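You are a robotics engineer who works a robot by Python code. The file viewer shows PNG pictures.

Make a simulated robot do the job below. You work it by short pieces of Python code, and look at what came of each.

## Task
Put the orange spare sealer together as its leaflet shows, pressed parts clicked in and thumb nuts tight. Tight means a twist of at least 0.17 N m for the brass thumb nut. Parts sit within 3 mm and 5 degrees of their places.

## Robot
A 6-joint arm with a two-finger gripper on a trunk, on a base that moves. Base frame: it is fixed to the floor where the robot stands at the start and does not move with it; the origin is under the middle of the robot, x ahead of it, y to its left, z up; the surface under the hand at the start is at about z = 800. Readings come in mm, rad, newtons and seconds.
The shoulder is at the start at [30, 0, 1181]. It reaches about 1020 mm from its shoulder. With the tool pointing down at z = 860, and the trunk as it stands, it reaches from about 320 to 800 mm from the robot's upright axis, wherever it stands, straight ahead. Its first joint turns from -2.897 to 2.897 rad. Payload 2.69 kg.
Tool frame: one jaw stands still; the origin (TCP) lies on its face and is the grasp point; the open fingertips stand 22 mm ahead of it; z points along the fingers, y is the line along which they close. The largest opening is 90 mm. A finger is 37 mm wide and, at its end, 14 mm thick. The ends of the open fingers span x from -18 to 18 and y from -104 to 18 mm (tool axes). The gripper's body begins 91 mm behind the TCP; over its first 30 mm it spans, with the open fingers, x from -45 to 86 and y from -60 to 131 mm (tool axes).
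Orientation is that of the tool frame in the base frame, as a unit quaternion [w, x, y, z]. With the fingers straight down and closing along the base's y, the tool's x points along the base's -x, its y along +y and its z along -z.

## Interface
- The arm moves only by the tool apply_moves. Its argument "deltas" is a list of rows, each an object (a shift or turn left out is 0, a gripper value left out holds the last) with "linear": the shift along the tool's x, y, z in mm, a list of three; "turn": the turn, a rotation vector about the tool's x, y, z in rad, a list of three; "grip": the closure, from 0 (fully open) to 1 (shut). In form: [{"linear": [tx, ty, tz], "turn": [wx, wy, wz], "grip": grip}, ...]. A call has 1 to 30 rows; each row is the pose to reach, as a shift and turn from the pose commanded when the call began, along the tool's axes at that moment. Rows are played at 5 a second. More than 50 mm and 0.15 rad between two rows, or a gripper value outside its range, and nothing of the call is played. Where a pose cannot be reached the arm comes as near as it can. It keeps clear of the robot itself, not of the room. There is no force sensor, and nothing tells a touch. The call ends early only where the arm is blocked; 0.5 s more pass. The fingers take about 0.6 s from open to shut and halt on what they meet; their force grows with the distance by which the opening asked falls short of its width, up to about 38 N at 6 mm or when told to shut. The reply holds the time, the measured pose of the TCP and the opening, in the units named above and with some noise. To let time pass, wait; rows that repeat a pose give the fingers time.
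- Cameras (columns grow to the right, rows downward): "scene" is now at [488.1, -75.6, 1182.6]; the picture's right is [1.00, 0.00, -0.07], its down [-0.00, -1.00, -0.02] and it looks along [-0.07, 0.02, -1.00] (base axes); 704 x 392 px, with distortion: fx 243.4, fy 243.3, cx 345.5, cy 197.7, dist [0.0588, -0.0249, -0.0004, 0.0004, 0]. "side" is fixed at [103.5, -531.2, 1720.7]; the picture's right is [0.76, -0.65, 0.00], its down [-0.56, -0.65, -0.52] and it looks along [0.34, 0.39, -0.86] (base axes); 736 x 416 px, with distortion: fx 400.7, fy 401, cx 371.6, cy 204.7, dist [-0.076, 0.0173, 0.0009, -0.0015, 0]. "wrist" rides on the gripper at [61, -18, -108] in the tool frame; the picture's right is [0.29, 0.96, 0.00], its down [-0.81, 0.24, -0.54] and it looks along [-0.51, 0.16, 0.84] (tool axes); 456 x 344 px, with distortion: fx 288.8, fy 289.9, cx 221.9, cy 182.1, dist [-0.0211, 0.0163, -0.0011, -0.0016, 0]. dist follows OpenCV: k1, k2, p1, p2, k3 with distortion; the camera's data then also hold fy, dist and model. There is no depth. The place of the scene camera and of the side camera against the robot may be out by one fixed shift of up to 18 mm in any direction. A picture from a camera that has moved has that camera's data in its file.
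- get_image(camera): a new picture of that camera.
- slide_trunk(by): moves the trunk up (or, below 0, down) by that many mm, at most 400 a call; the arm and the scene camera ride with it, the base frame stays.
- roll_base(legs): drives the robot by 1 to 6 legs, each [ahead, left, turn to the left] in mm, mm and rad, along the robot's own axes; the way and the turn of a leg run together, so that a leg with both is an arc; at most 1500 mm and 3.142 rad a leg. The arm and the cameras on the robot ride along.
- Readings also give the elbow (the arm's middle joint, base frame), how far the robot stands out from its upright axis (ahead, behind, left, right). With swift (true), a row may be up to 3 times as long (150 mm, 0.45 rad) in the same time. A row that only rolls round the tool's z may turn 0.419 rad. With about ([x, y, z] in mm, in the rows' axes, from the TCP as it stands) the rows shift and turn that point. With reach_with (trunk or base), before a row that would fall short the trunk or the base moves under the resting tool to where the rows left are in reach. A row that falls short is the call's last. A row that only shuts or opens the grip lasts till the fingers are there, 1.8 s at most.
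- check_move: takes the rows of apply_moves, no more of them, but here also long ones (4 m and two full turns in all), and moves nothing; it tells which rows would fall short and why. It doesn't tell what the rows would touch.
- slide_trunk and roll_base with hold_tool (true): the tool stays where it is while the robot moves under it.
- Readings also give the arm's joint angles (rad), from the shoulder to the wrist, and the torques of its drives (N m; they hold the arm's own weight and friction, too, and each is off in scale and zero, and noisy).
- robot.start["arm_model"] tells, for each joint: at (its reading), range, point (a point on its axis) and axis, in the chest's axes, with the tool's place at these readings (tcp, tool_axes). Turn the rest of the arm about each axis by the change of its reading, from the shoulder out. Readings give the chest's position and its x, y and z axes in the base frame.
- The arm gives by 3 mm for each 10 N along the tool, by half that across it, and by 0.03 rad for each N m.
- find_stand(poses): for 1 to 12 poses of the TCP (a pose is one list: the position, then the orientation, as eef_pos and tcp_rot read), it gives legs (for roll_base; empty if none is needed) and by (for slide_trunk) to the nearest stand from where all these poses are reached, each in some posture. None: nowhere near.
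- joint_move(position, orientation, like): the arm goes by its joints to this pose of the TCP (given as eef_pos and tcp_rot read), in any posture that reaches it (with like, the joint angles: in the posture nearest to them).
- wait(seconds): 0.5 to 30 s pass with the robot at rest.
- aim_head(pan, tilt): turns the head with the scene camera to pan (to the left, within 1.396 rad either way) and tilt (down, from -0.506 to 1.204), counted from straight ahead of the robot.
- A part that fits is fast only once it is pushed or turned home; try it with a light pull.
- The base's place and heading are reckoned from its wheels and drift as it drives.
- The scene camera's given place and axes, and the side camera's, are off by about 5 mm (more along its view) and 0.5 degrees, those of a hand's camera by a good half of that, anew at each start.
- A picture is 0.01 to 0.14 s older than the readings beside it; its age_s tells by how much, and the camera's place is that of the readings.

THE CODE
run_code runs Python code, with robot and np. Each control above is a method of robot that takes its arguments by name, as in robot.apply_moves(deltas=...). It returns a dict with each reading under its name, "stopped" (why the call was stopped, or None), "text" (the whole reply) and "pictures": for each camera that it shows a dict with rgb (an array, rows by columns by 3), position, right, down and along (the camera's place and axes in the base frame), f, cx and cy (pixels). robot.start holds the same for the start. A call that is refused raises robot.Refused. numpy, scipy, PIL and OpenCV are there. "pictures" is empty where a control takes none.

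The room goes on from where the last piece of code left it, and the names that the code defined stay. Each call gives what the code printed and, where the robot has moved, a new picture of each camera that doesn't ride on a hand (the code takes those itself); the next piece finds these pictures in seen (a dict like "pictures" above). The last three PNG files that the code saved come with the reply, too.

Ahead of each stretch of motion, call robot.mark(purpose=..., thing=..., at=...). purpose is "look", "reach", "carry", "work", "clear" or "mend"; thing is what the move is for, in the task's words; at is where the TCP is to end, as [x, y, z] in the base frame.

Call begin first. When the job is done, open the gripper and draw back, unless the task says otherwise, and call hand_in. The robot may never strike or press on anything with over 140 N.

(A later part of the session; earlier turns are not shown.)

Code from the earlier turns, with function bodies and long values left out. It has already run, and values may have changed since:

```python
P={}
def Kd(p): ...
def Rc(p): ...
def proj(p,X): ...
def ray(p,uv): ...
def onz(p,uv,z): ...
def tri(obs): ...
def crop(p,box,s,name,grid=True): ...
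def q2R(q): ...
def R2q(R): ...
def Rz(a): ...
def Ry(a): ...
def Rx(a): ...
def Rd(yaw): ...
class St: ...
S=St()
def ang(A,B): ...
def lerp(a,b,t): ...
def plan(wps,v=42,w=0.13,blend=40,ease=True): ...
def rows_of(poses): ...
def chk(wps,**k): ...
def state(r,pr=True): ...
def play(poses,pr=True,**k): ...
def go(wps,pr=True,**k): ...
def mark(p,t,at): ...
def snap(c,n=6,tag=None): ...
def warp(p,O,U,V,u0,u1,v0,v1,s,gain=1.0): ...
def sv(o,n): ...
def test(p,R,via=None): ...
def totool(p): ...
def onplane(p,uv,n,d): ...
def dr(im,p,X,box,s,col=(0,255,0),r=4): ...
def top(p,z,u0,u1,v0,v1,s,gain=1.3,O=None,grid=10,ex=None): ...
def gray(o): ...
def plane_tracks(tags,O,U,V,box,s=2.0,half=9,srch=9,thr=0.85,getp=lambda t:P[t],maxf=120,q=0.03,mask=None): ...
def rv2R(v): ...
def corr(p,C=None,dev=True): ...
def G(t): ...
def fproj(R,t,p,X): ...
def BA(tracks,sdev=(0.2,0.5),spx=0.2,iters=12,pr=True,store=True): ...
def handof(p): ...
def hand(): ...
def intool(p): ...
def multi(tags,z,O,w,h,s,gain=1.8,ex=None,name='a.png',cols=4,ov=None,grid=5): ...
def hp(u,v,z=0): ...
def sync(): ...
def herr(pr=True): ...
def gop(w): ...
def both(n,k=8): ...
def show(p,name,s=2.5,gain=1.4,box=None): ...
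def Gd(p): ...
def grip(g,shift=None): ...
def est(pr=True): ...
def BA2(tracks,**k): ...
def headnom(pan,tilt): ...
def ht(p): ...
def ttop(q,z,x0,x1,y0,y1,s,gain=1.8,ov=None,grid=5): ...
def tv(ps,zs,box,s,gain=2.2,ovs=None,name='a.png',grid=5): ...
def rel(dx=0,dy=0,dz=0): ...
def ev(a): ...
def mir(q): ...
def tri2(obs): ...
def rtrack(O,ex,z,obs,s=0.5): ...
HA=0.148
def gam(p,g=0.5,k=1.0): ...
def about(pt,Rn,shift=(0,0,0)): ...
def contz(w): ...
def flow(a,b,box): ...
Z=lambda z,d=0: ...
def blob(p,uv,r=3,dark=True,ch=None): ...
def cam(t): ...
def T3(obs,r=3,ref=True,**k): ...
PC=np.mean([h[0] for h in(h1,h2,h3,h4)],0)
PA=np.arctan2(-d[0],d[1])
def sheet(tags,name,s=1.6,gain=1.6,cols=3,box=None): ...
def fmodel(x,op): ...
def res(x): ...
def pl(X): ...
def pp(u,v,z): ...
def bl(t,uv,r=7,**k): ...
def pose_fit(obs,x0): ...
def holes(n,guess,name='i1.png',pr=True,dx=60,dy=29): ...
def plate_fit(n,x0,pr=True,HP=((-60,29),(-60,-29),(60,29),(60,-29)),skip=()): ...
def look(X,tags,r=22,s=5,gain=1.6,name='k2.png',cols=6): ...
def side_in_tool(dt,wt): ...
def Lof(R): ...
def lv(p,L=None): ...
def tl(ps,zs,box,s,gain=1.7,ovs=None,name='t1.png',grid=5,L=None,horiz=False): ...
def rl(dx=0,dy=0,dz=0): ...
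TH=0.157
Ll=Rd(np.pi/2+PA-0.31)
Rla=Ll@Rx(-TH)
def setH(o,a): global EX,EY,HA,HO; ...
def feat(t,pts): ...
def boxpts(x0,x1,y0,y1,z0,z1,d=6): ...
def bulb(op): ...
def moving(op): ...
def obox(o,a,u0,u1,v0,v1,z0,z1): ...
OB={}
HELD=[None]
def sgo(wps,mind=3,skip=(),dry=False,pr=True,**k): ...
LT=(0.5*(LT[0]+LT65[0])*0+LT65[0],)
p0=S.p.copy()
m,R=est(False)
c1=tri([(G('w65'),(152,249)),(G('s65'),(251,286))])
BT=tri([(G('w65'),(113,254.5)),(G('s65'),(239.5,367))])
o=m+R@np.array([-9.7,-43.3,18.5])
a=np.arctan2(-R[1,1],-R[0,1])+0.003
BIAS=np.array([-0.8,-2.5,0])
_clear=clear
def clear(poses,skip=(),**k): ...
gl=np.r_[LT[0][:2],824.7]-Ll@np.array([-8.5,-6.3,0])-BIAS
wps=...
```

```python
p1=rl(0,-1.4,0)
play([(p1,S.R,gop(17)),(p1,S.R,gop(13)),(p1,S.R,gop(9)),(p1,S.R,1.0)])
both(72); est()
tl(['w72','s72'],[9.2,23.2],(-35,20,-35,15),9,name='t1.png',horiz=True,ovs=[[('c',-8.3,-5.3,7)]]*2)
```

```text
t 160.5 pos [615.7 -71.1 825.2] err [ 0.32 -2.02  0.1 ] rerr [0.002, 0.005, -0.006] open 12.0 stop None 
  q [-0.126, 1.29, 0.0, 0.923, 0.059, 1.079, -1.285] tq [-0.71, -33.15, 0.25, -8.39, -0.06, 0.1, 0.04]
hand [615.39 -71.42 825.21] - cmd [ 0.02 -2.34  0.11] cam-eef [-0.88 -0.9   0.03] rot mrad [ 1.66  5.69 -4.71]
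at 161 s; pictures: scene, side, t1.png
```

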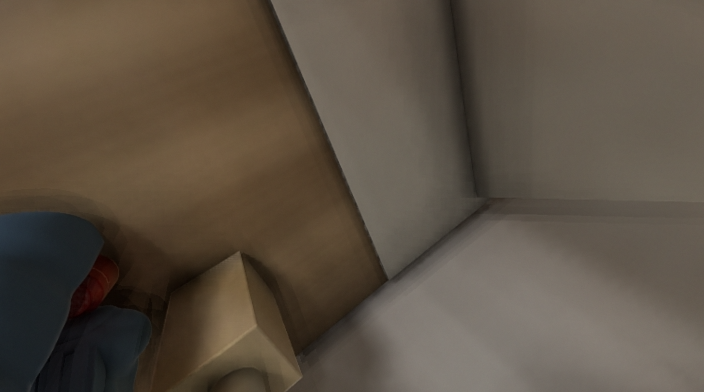

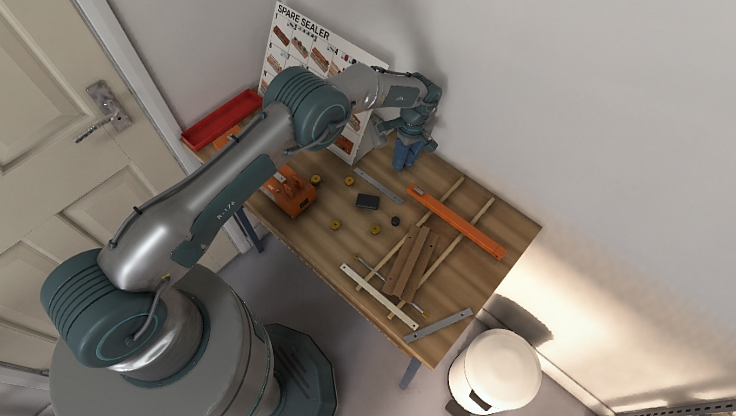

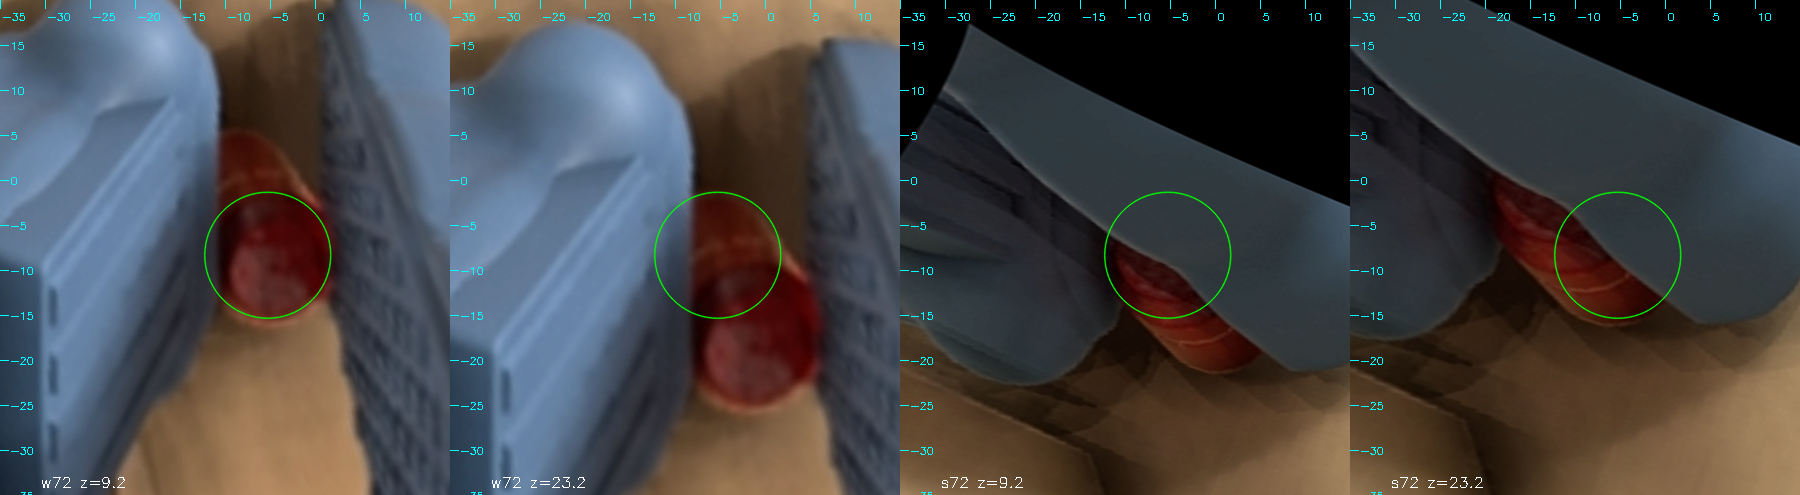

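```python
TH2=TH+0.165
lampb=Rx(TH)@np.array([-8.7,-7.0,23.2])   # base centre in tool axes
HELD[0]=lampb+boxpts(-6,6,-6,6,-14,0,4)@Rx(TH2).T
Lt=Rd(np.pi+HA+0.09); Rt=Lt@Rx(-TH2)
def tcp_for(X,pt,R): return np.array(X,float)-R@pt-BIAS
pre=tcp_for(hp(29,-125,884)-Lt@np.array([11,3,0]),lampb,Rt)
fin=tcp_for(hp(29,-125,864),lampb,Rt)
mark('carry','red lamp cap',fin)
wps=[(S.p+[-2,-1,22],None,None,14),(S.p+[-40,-25,85],None,None),(np.array([430,-10,962.]),Rt,None),(pre+[10,6,45],Rt,None),(pre,Rt,None,16)]
sgo(wps,blend=25,w=0.145,dry=True,skip=[('held','table'),('fixed','table'),('moving','table')])
sv_p=(S.p,S.R); S.p,S.R=fin+[0,0,1],Rt; clear([(fin,Rt,1.0)],skip=[('held','housing'),('held','pegF')]); S.p,S.R=sv_p
```

```text
clearance: ['fixed/brkF -1.4 @22/22', 'wrist/wall 4.4 @1/22', 'moving/block 6.1 @1/22', 'moving/rpeg- 7.7 @22/22', 'held/rail 10.8 @22/22', 'head/leaf 11.0 @1/22']
22 rows; every row is in reach
NOT MOVED
clearance: ['moving/housing 2.0 @1/1', 'fixed/housing 3.2 @1/1', 'fixed/brkF 3.4 @1/1', 'fixed/pegF 5.6 @1/1', 'moving/pegF 6.0 @1/1', 'moving/rail 6.2 @1/1']
at 161 s; pictures: scene, side
```

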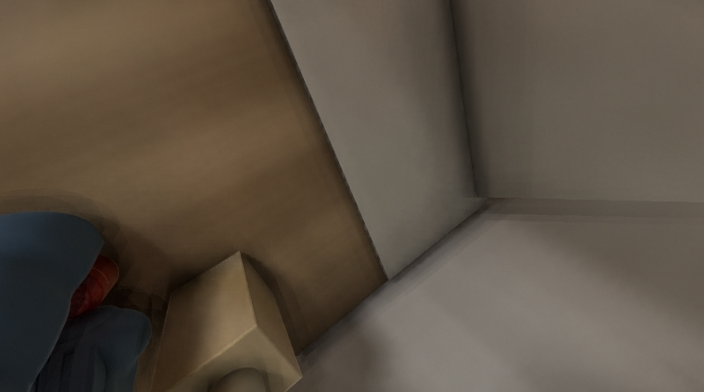

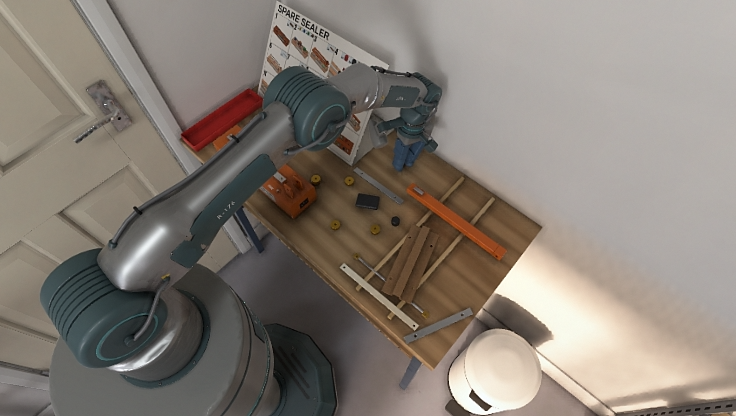

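```python
pre=tcp_for(hp(29,-125,895)-Lt@np.array([-3,9,0]),lampb,Rt)
wps=[(S.p+[-2,-1,22],None,None,14),(S.p+[-40,-25,85],None,None),(np.array([440,-5,962.]),Rt,None),(pre+[12,6,36],Rt,None),(pre,Rt,None,16)]
if sgo(wps,blend=25,w=0.145,skip=[('held','table'),('fixed','table'),('moving','table')]):
    both(73); est()
    show(P['w73'],'h1.png',2.5,1.6); show(P['s73'],'h2.png',2,1.6)
```

```text
clearance: ['wrist/wall 4.3 @1/22', 'moving/block 6.1 @1/22', 'fixed/brkF 6.4 @22/22', 'head/leaf 11.0 @1/22', 'body/wall 13.2 @1/22', 'held/block 17.3 @1/22']
22 rows; every row is in reach
t 165.7 pos [360.3  58.2 921.1] err [-0.79 -1.38  2.07] rerr [0.003, -0.001, -0.004] open 11.7 stop None 
  q [-0.632, 0.723, 0.0, 1.927, -0.478, 0.677, -2.325] tq [-0.96, -24.73, 0.7, -5.83, -0.23, 0.49, 0.04]
hand [360.34  58.09 920.61] - cmd [-0.74 -1.5   1.58] cam-eef [ 0.13 -0.33 -1.4 ] rot mrad [ 3.12  1.17 -4.58]
at 166 s; pictures: scene, side, h1.png, h2.png
```

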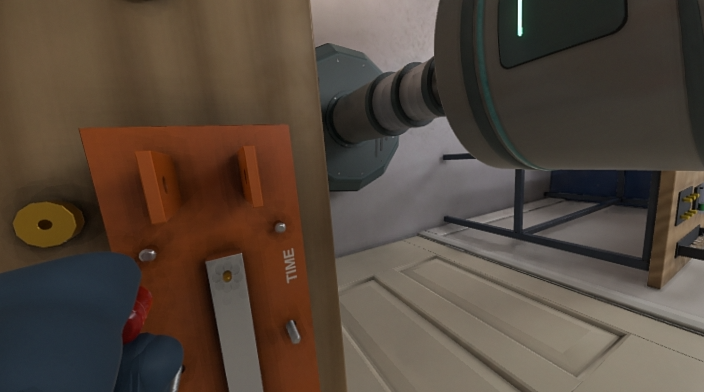

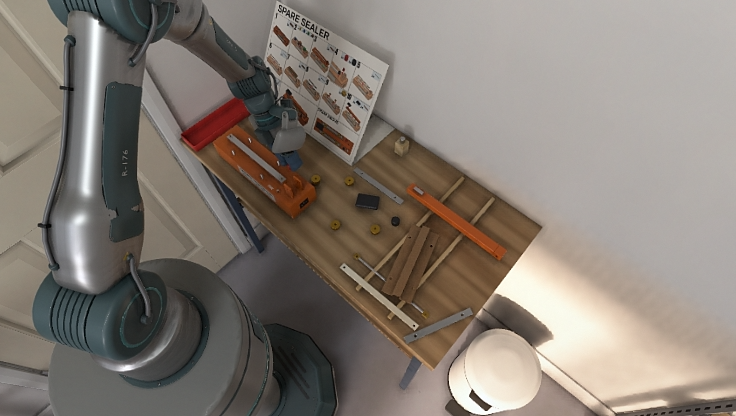

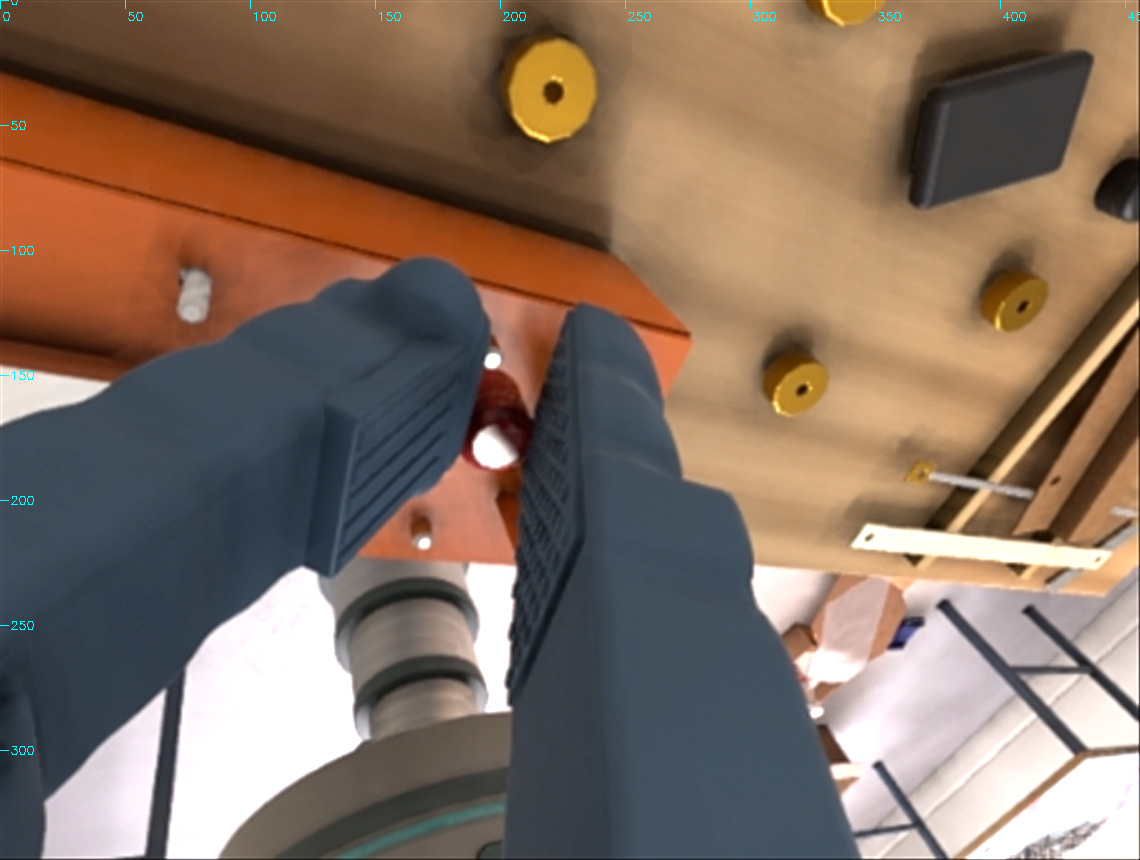

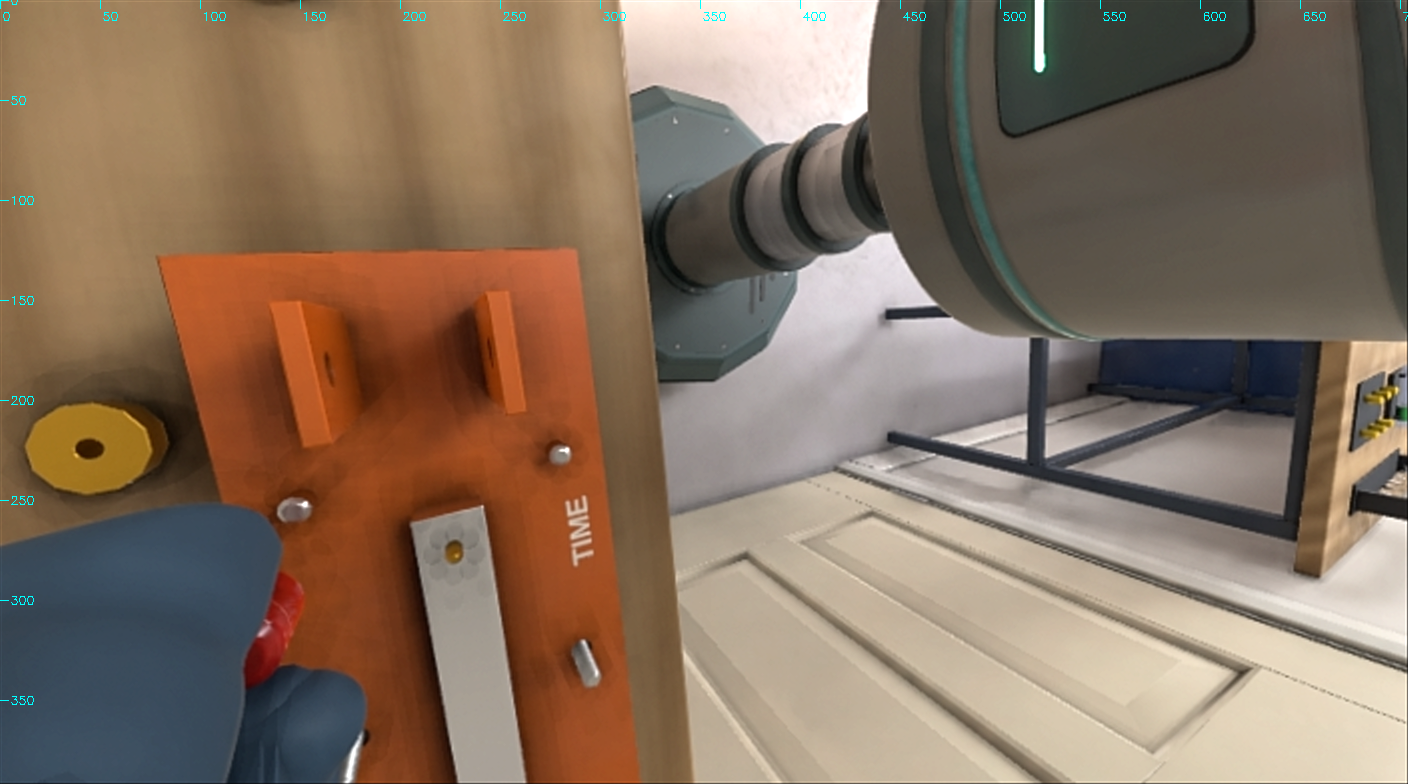

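```python
w_,s_=lv(P['w73']),lv(P['s73'])
print('pegF',tri([(w_,(197.2,143.6)),(s_,(144.8,254.8))]),'pegN',tri([(w_,(169.3,217)),(s_,(280.6,227))]))
lb=Rx(-TH2)@lampb; print('lamp base expected',lb)
tl(['w73','s73'],[lb[2]-14,lb[2]-7,lb[2]],(-25,8,-18,15),16,gain=2.6,name='t1.png',ovs=[[('c',lb[0],lb[1],5.3),('c',lb[0],lb[1],7)],[('c',lb[0],lb[1],7)],[('c',lb[0],lb[1],7)]])
tl(['w73','s73'],[50,57],(-25,0,-8,17),16,gain=1.5,name='t2.png',horiz=True)
```

```text
pegF (array([-11.27,   7.5 ,  48.46]), [1.03, 1.03]) pegN (array([-69.29,   2.14,  49.14]), [0.99, 0.99])
lamp base expected [-8.7  -3.09 24.03]
at 166 s; pictures: t1.png, t2.png
```

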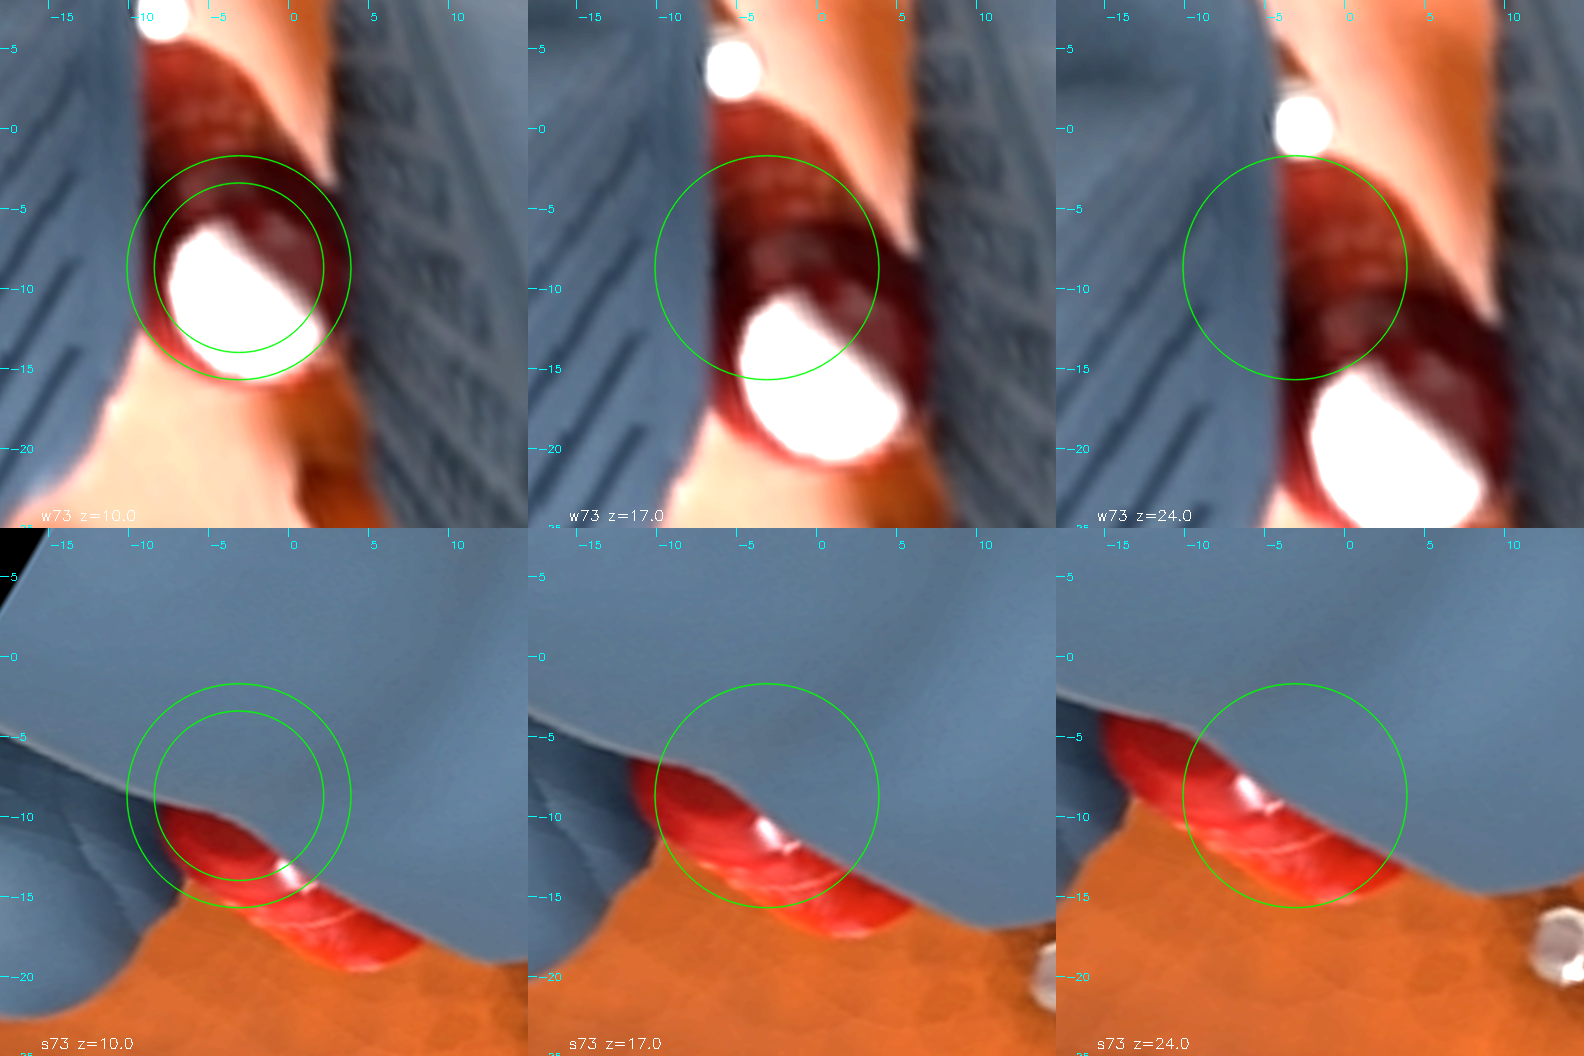

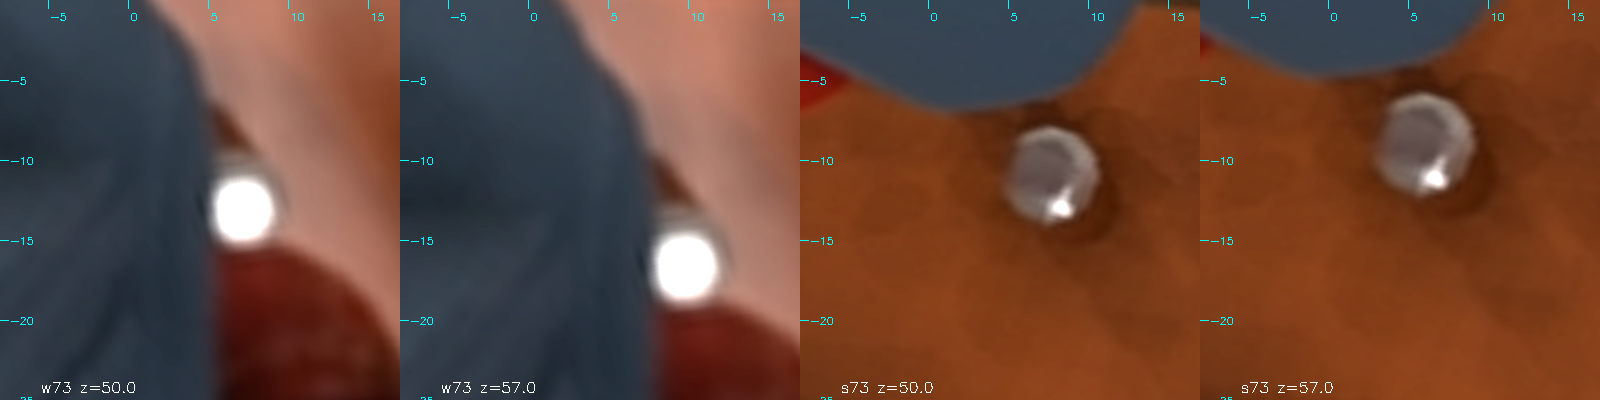

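```python
mark('carry','red lamp cap',rl(-3.2,9.8,31))
go([(rl(-3.0,9.0,10),None,None,12),(rl(-3.2,9.8,20.5),None,None,7)],blend=5)
both(74); est()
tl(['w73','s73'],[48],(-82,-57,-10,15),14,gain=1.5,name='t1.png',horiz=True)
tl(['w74','s74'],[27.5],(-82,-57,-20,5),14,gain=1.5,name='t2.png',horiz=True)
tl(['w74','s74'],[24,34.5],(-25,8,-18,15),12,gain=2,name='t3.png',horiz=True,ovs=[[('c',lb[0],lb[1],7)]]*2)
```

```text
t 167.0 pos [359.3  47.6 898.5] err [-0.84 -1.72 -0.03] rerr [0.003, -0.001, -0.004] open 11.7 stop None 
  q [-0.614, 0.759, 0.0, 1.944, -0.517, 0.628, -2.295] tq [-0.7, -25.22, 0.24, -4.68, -0.24, 0.38, 0.07]
hand [359.42  47.59 898.56] - cmd [-0.72 -1.73  0.03] cam-eef [ 0.33 -0.02  0.18] rot mrad [ 0.71 -0.43 -5.31]
at 167 s; pictures: scene, side, t1.png, t2.png, t3.png
```

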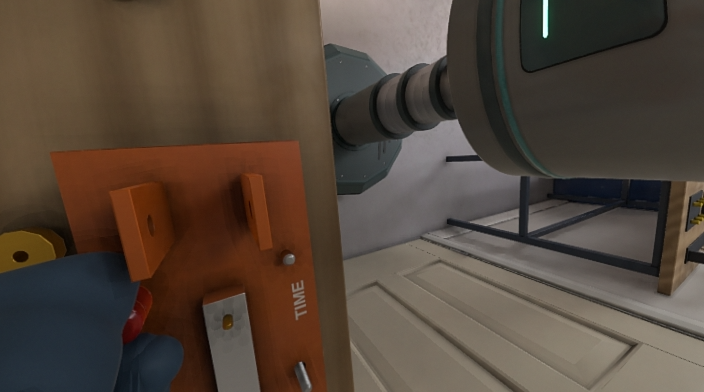

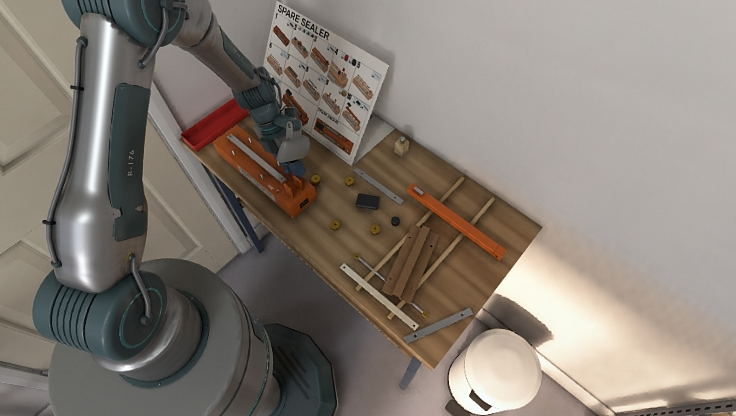

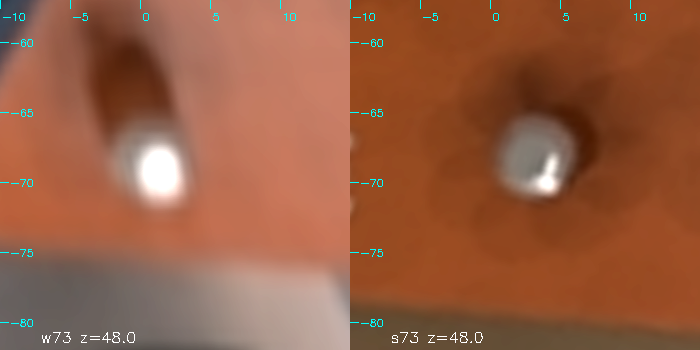

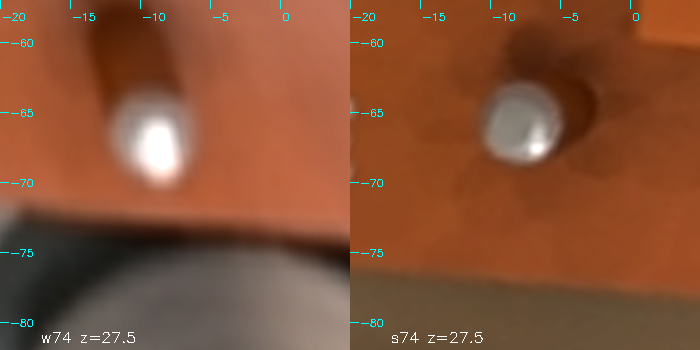

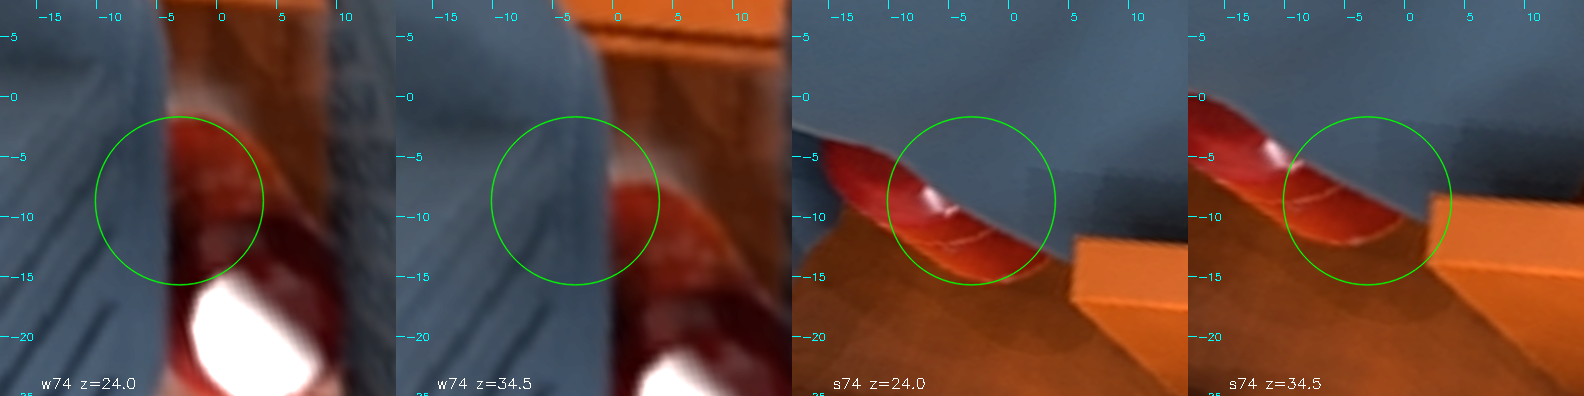

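```python
mark('work','red lamp cap',rl(0,-0.6,9))
pa=rl(0,-0.6,0)
go([(pa+[0,0,-1],None,None,2),(pa+[0,0,-8],None,None,2.5)],blend=0.5,ease=False)
both(75); est()
tl(['w75','s75'],[19],(-82,-57,-20,5),14,gain=1.5,name='t2.png',horiz=True)
tl(['w75','s75'],[10,24],(-25,8,-18,15),12,gain=2,name='t3.png',horiz=True,ovs=[[('c',lb[0],lb[1],7)]]*2)
```

```text
t 168.0 pos [360.   47.8 895.4] err [-0.   -2.1   4.87] rerr [0.002, 0.002, -0.002] open 11.7 stop None 
  q [-0.613, 0.768, 0.0, 1.939, -0.517, 0.625, -2.295] tq [-1.75, -19.74, -0.29, -4.41, 0.14, -0.44, 0.04]
hand [359.99  47.46 895.89] - cmd [-0.01 -2.45  5.36] cam-eef [-0.02 -0.98  1.41] rot mrad [ 3.42  1.69 -2.9 ]
at 168 s; pictures: scene, side, t2.png, t3.png
```

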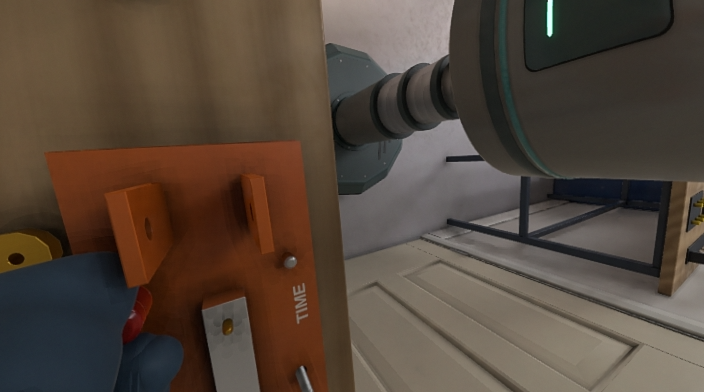

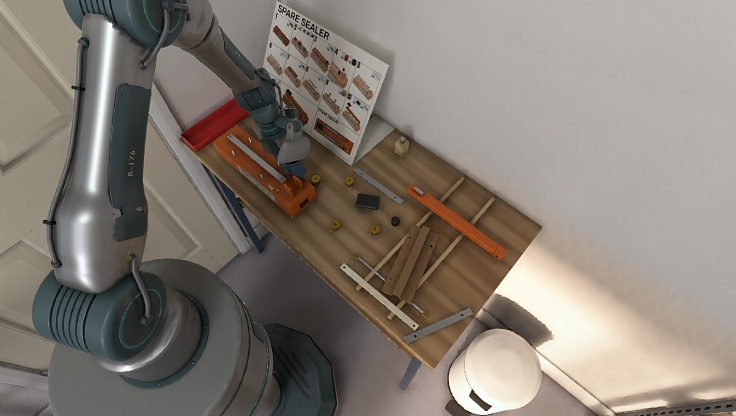

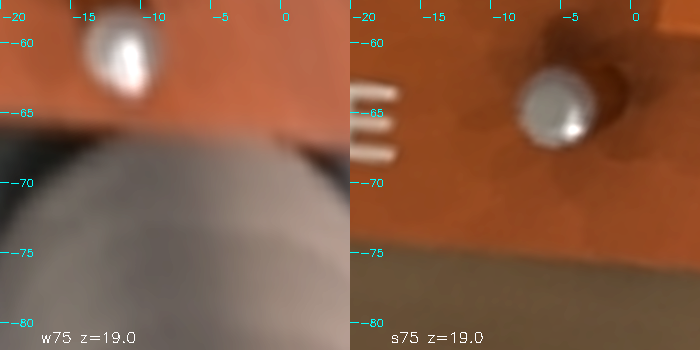

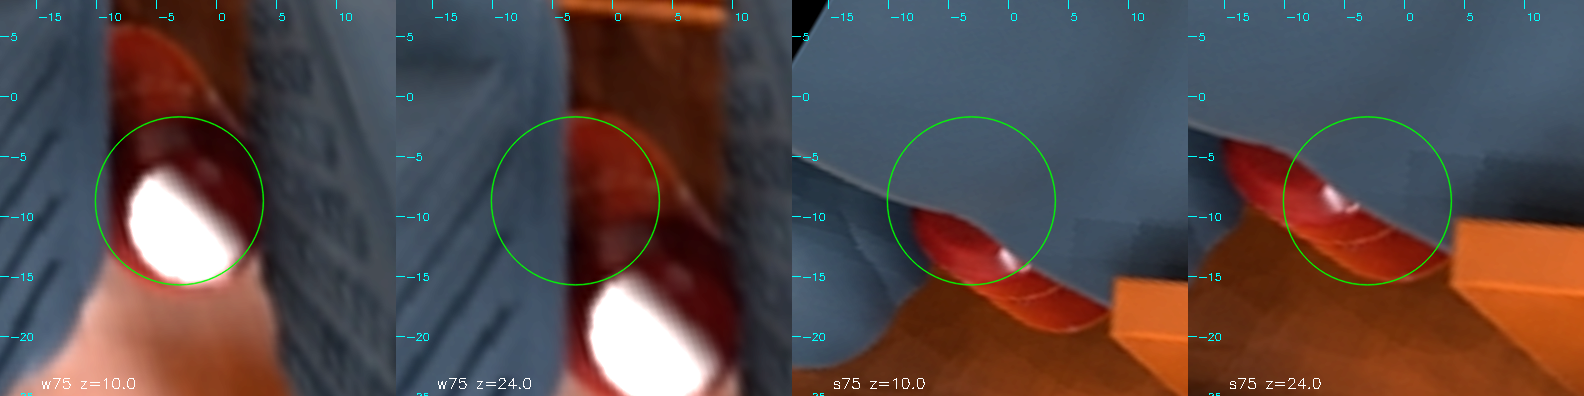

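```python
def tq(): 
    t=S.last['joint torques']; return t
pa=rl(-0.2,-1.3,0); L_=Lof(S.R)
play([(S.p+[0,0,3.3],S.R,1.0),(S.p+[0,0,3.3]+L_@[-0.1,-0.7,0],S.R,1.0),(pa+[0,0,3.3],S.R,1.0),(pa+[0,0,2.3],S.R,1.0)])
both(76); est()
def pegN(n,g=(-66,-8,24)):
    w_,s_=lv(P['w%s'%n]),lv(P['s%s'%n]); o=[]
    for q,off in((w_,[0,0,0]),(s_,[1,1.5,0])):
        uv=proj(q,np.array(g)+off)[0]; o.append((q,blob(q,uv,7,dark=False,ch=(0,0,1))))
    return tri(o)
for n,g in((73,(-69,2,48)),(74,(-66,-9,26)),(75,(-66,-9,24)),(76,(-66,-8,23))): print(n,pegN(n,g))
```

```text
t 169.3 pos [359.2  49.5 892.2] err [-0.32 -1.63 -0.63] rerr [0.001, -0.001, -0.004] open 11.7 stop None 
  q [-0.618, 0.77, 0.0, 1.941, -0.52, 0.623, -2.286] tq [-0.54, -24.88, 0.65, -5.04, -0.24, 0.4, 0.05]
hand [359.15  49.32 892.97] - cmd [-0.37 -1.81  0.13] cam-eef [-0.15 -0.51  2.19] rot mrad [ 1.97 -0.47 -5.12]
73 (array([-70.02,   2.5 ,  49.73]), [0.85, 0.85])
74 (array([-67.26,  -8.26,  28.02]), [0.7, 0.7])
75 (array([-67.2 ,  -8.52,  25.39]), [0.91, 0.91])
76 (array([-66.76,  -6.45,  22.83]), [0.78, 0.78])
at 169 s; pictures: scene, side
```

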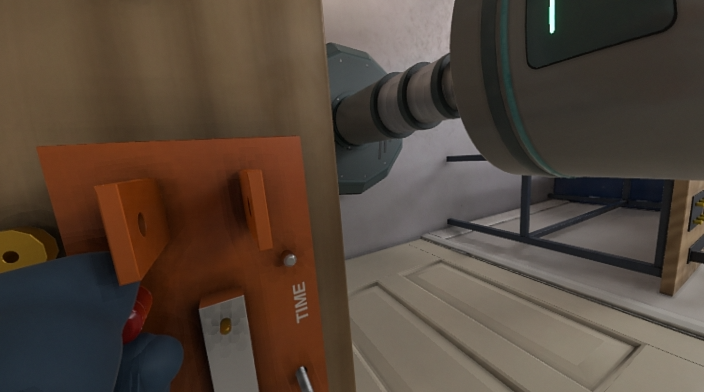

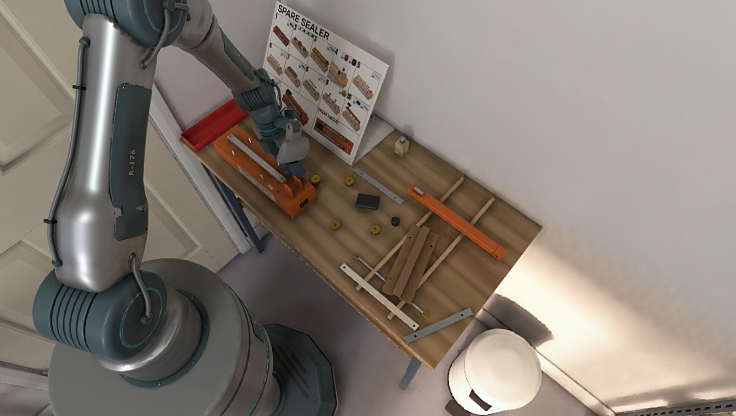

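```python
go([(S.p+[0,0,-11.5],None,None,3)])
both(77); est(); print(pegN(77,(-66,-7,18)))
tl(['w77','s77'],[10,24],(-25,8,-18,15),12,gain=2,name='t3.png',horiz=True,ovs=[[('c',lb[0],lb[1],7)]]*2)
```

```text
t 170.3 pos [358.6  50.2 887.4] err [-0.92 -0.93  6.07] rerr [0.002, 0.002, -0.002] open 11.0 stop None 
  q [-0.618, 0.785, 0.0, 1.934, -0.522, 0.616, -2.285] tq [-1.76, -17.91, 0.12, -3.33, 0.37, -0.77, 0.01]
hand [358.85  49.73 887.71] - cmd [-0.67 -1.39  6.37] cam-eef [ 0.7  -1.33  0.88] rot mrad [ 2.26  3.76 -4.14]
(array([-66.61,  -6.89,  17.48]), [0.98, 0.98])
at 170 s; pictures: scene, side, t3.png
```

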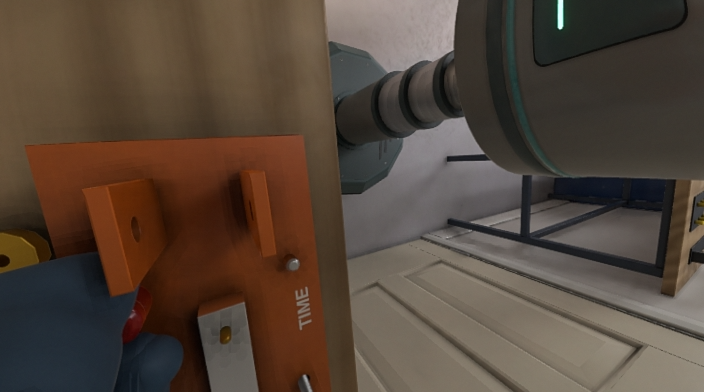

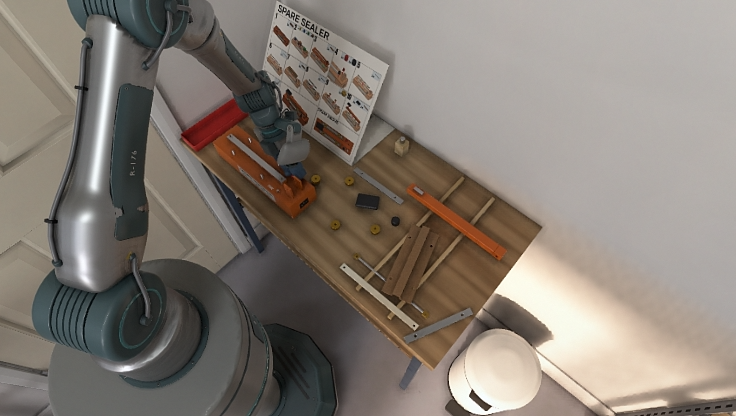

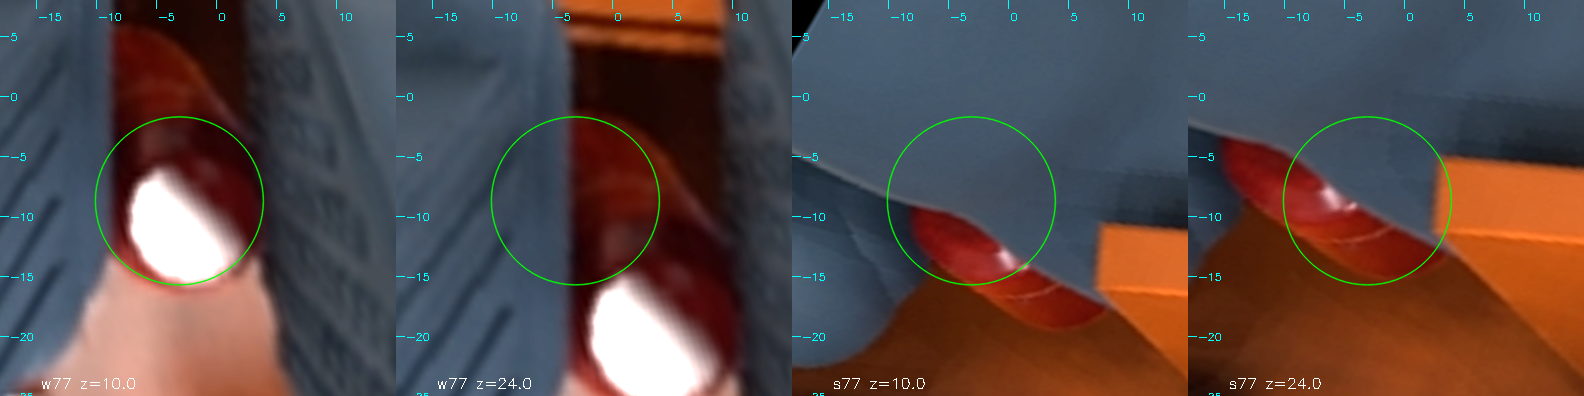

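```python
pz=S.p.copy()
play([(pz+[0,0,-3],S.R,1.0)]); both('77b'); est(); print(pegN('77b',(-66,-7,18)))
go([(np.r_[pz[:2],890.0],None,None,4)]); both(78); est(); print(pegN(78,(-66,-7,18)))
tl(['w77b','w78','s77b','s78'],[24],(-80,25,-40,40),4.5,gain=1.8,name='t3.png',horiz=True)
```

```text
t 170.7 pos [358.7  50.3 887.2] err [-0.82 -0.83  8.87] rerr [0.0, 0.003, -0.005] open 11.0 stop None 
  q [-0.616, 0.789, 0.0, 1.927, -0.517, 0.621, -2.293] tq [-1.36, -14.14, -0.23, -4.31, 0.14, -2.02, 0.19]
hand [358.99  49.99 887.73] - cmd [-0.54 -1.14  9.4 ] cam-eef [ 0.81 -0.89  1.52] rot mrad [ 1.49  5.56 -4.39]
(array([-66.71,  -6.79,  17.58]), [0.84, 0.84])
t 171.9 pos [359.5  48.3 889.3] err [-0.02 -2.83 -0.7 ] rerr [0.002, 0.001, -0.004] open 11.7 stop None 
  q [-0.618, 0.777, 0.0, 1.941, -0.527, 0.614, -2.281] tq [-1.86, -26.1, 0.68, -4.87, -0.21, 0.51, 0.08]
hand [359.21  48.48 889.74] - cmd [-0.31 -2.64 -0.26] cam-eef [-0.83  0.53  1.26] rot mrad [ 3.32 -1.49 -3.19]
(array([-66.64,  -7.27,  17.98]), [0.87, 0.87])
at 172 s; pictures: scene, side, t3.png
```

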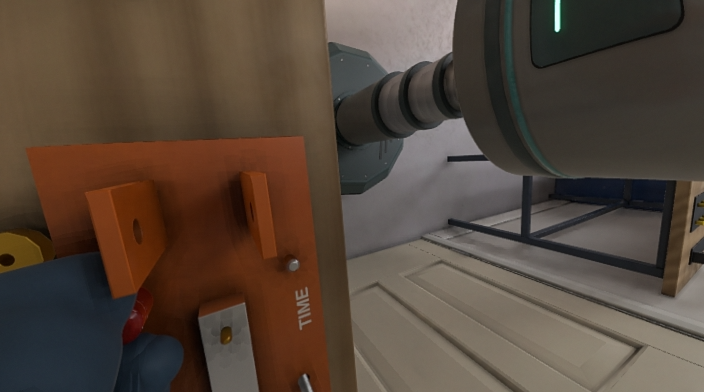

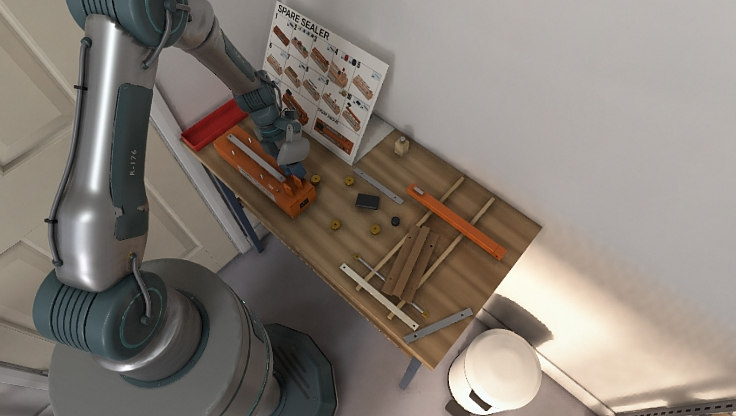

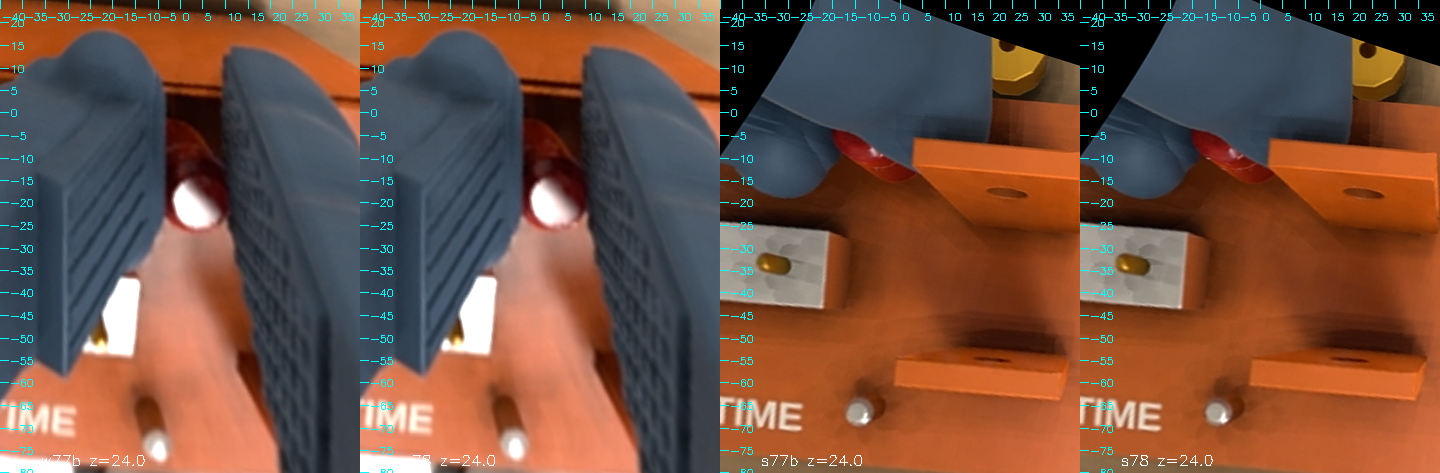

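```python
go([(np.r_[pz[:2]+[0,0.5],884.5],None,None,4)])
mark('clear','red lamp cap',S.p+[0,0,60])
p1=np.r_[pz[:2],887.5]+Lof(S.R)@[0,1.0,0]
play([(np.r_[pz[:2],886.5],S.R,gop(19)),(p1,S.R,gop(19))])
both(79); est(); snap('side',8,'d79')
tl(['w79','s79'],[10,24],(-25,8,-18,15),12,gain=2,name='t3.png',horiz=True,ovs=[[('c',lb[0],lb[1]-1,7)]]*2)
multi(['s0',cam('d79')],811,(440,-270),150,330,2.2,1.4,ex=ev(0),name='t2.png',grid=20);
```

```text
t 172.4 pos [358.9  48.5 887.6] err [-0.62 -3.13  3.1 ] rerr [0.0, 0.001, -0.002] open 11.7 stop None 
  q [-0.618, 0.784, 0.0, 1.936, -0.525, 0.616, -2.281] tq [-3.08, -20.17, 0.31, -4.98, 0.38, -0.84, 0.07]
t 173.3 pos [358.4  46.9 887.8] err [-1.34 -3.25  0.3 ] rerr [0.0, 0.003, -0.003] open 18.6 stop None 
  q [-0.616, 0.782, 0.0, 1.937, -0.525, 0.618, -2.285] tq [-0.91, -25.07, 0.09, -4.87, -0.2, 0.41, 0.09]
hand [358.78  47.09 887.94] - cmd [-0.96 -3.06  0.44] cam-eef [1.09 0.54 0.39] rot mrad [-2.79  3.44 -3.32]
at 173 s; pictures: scene, side, t3.png, t2.png
```

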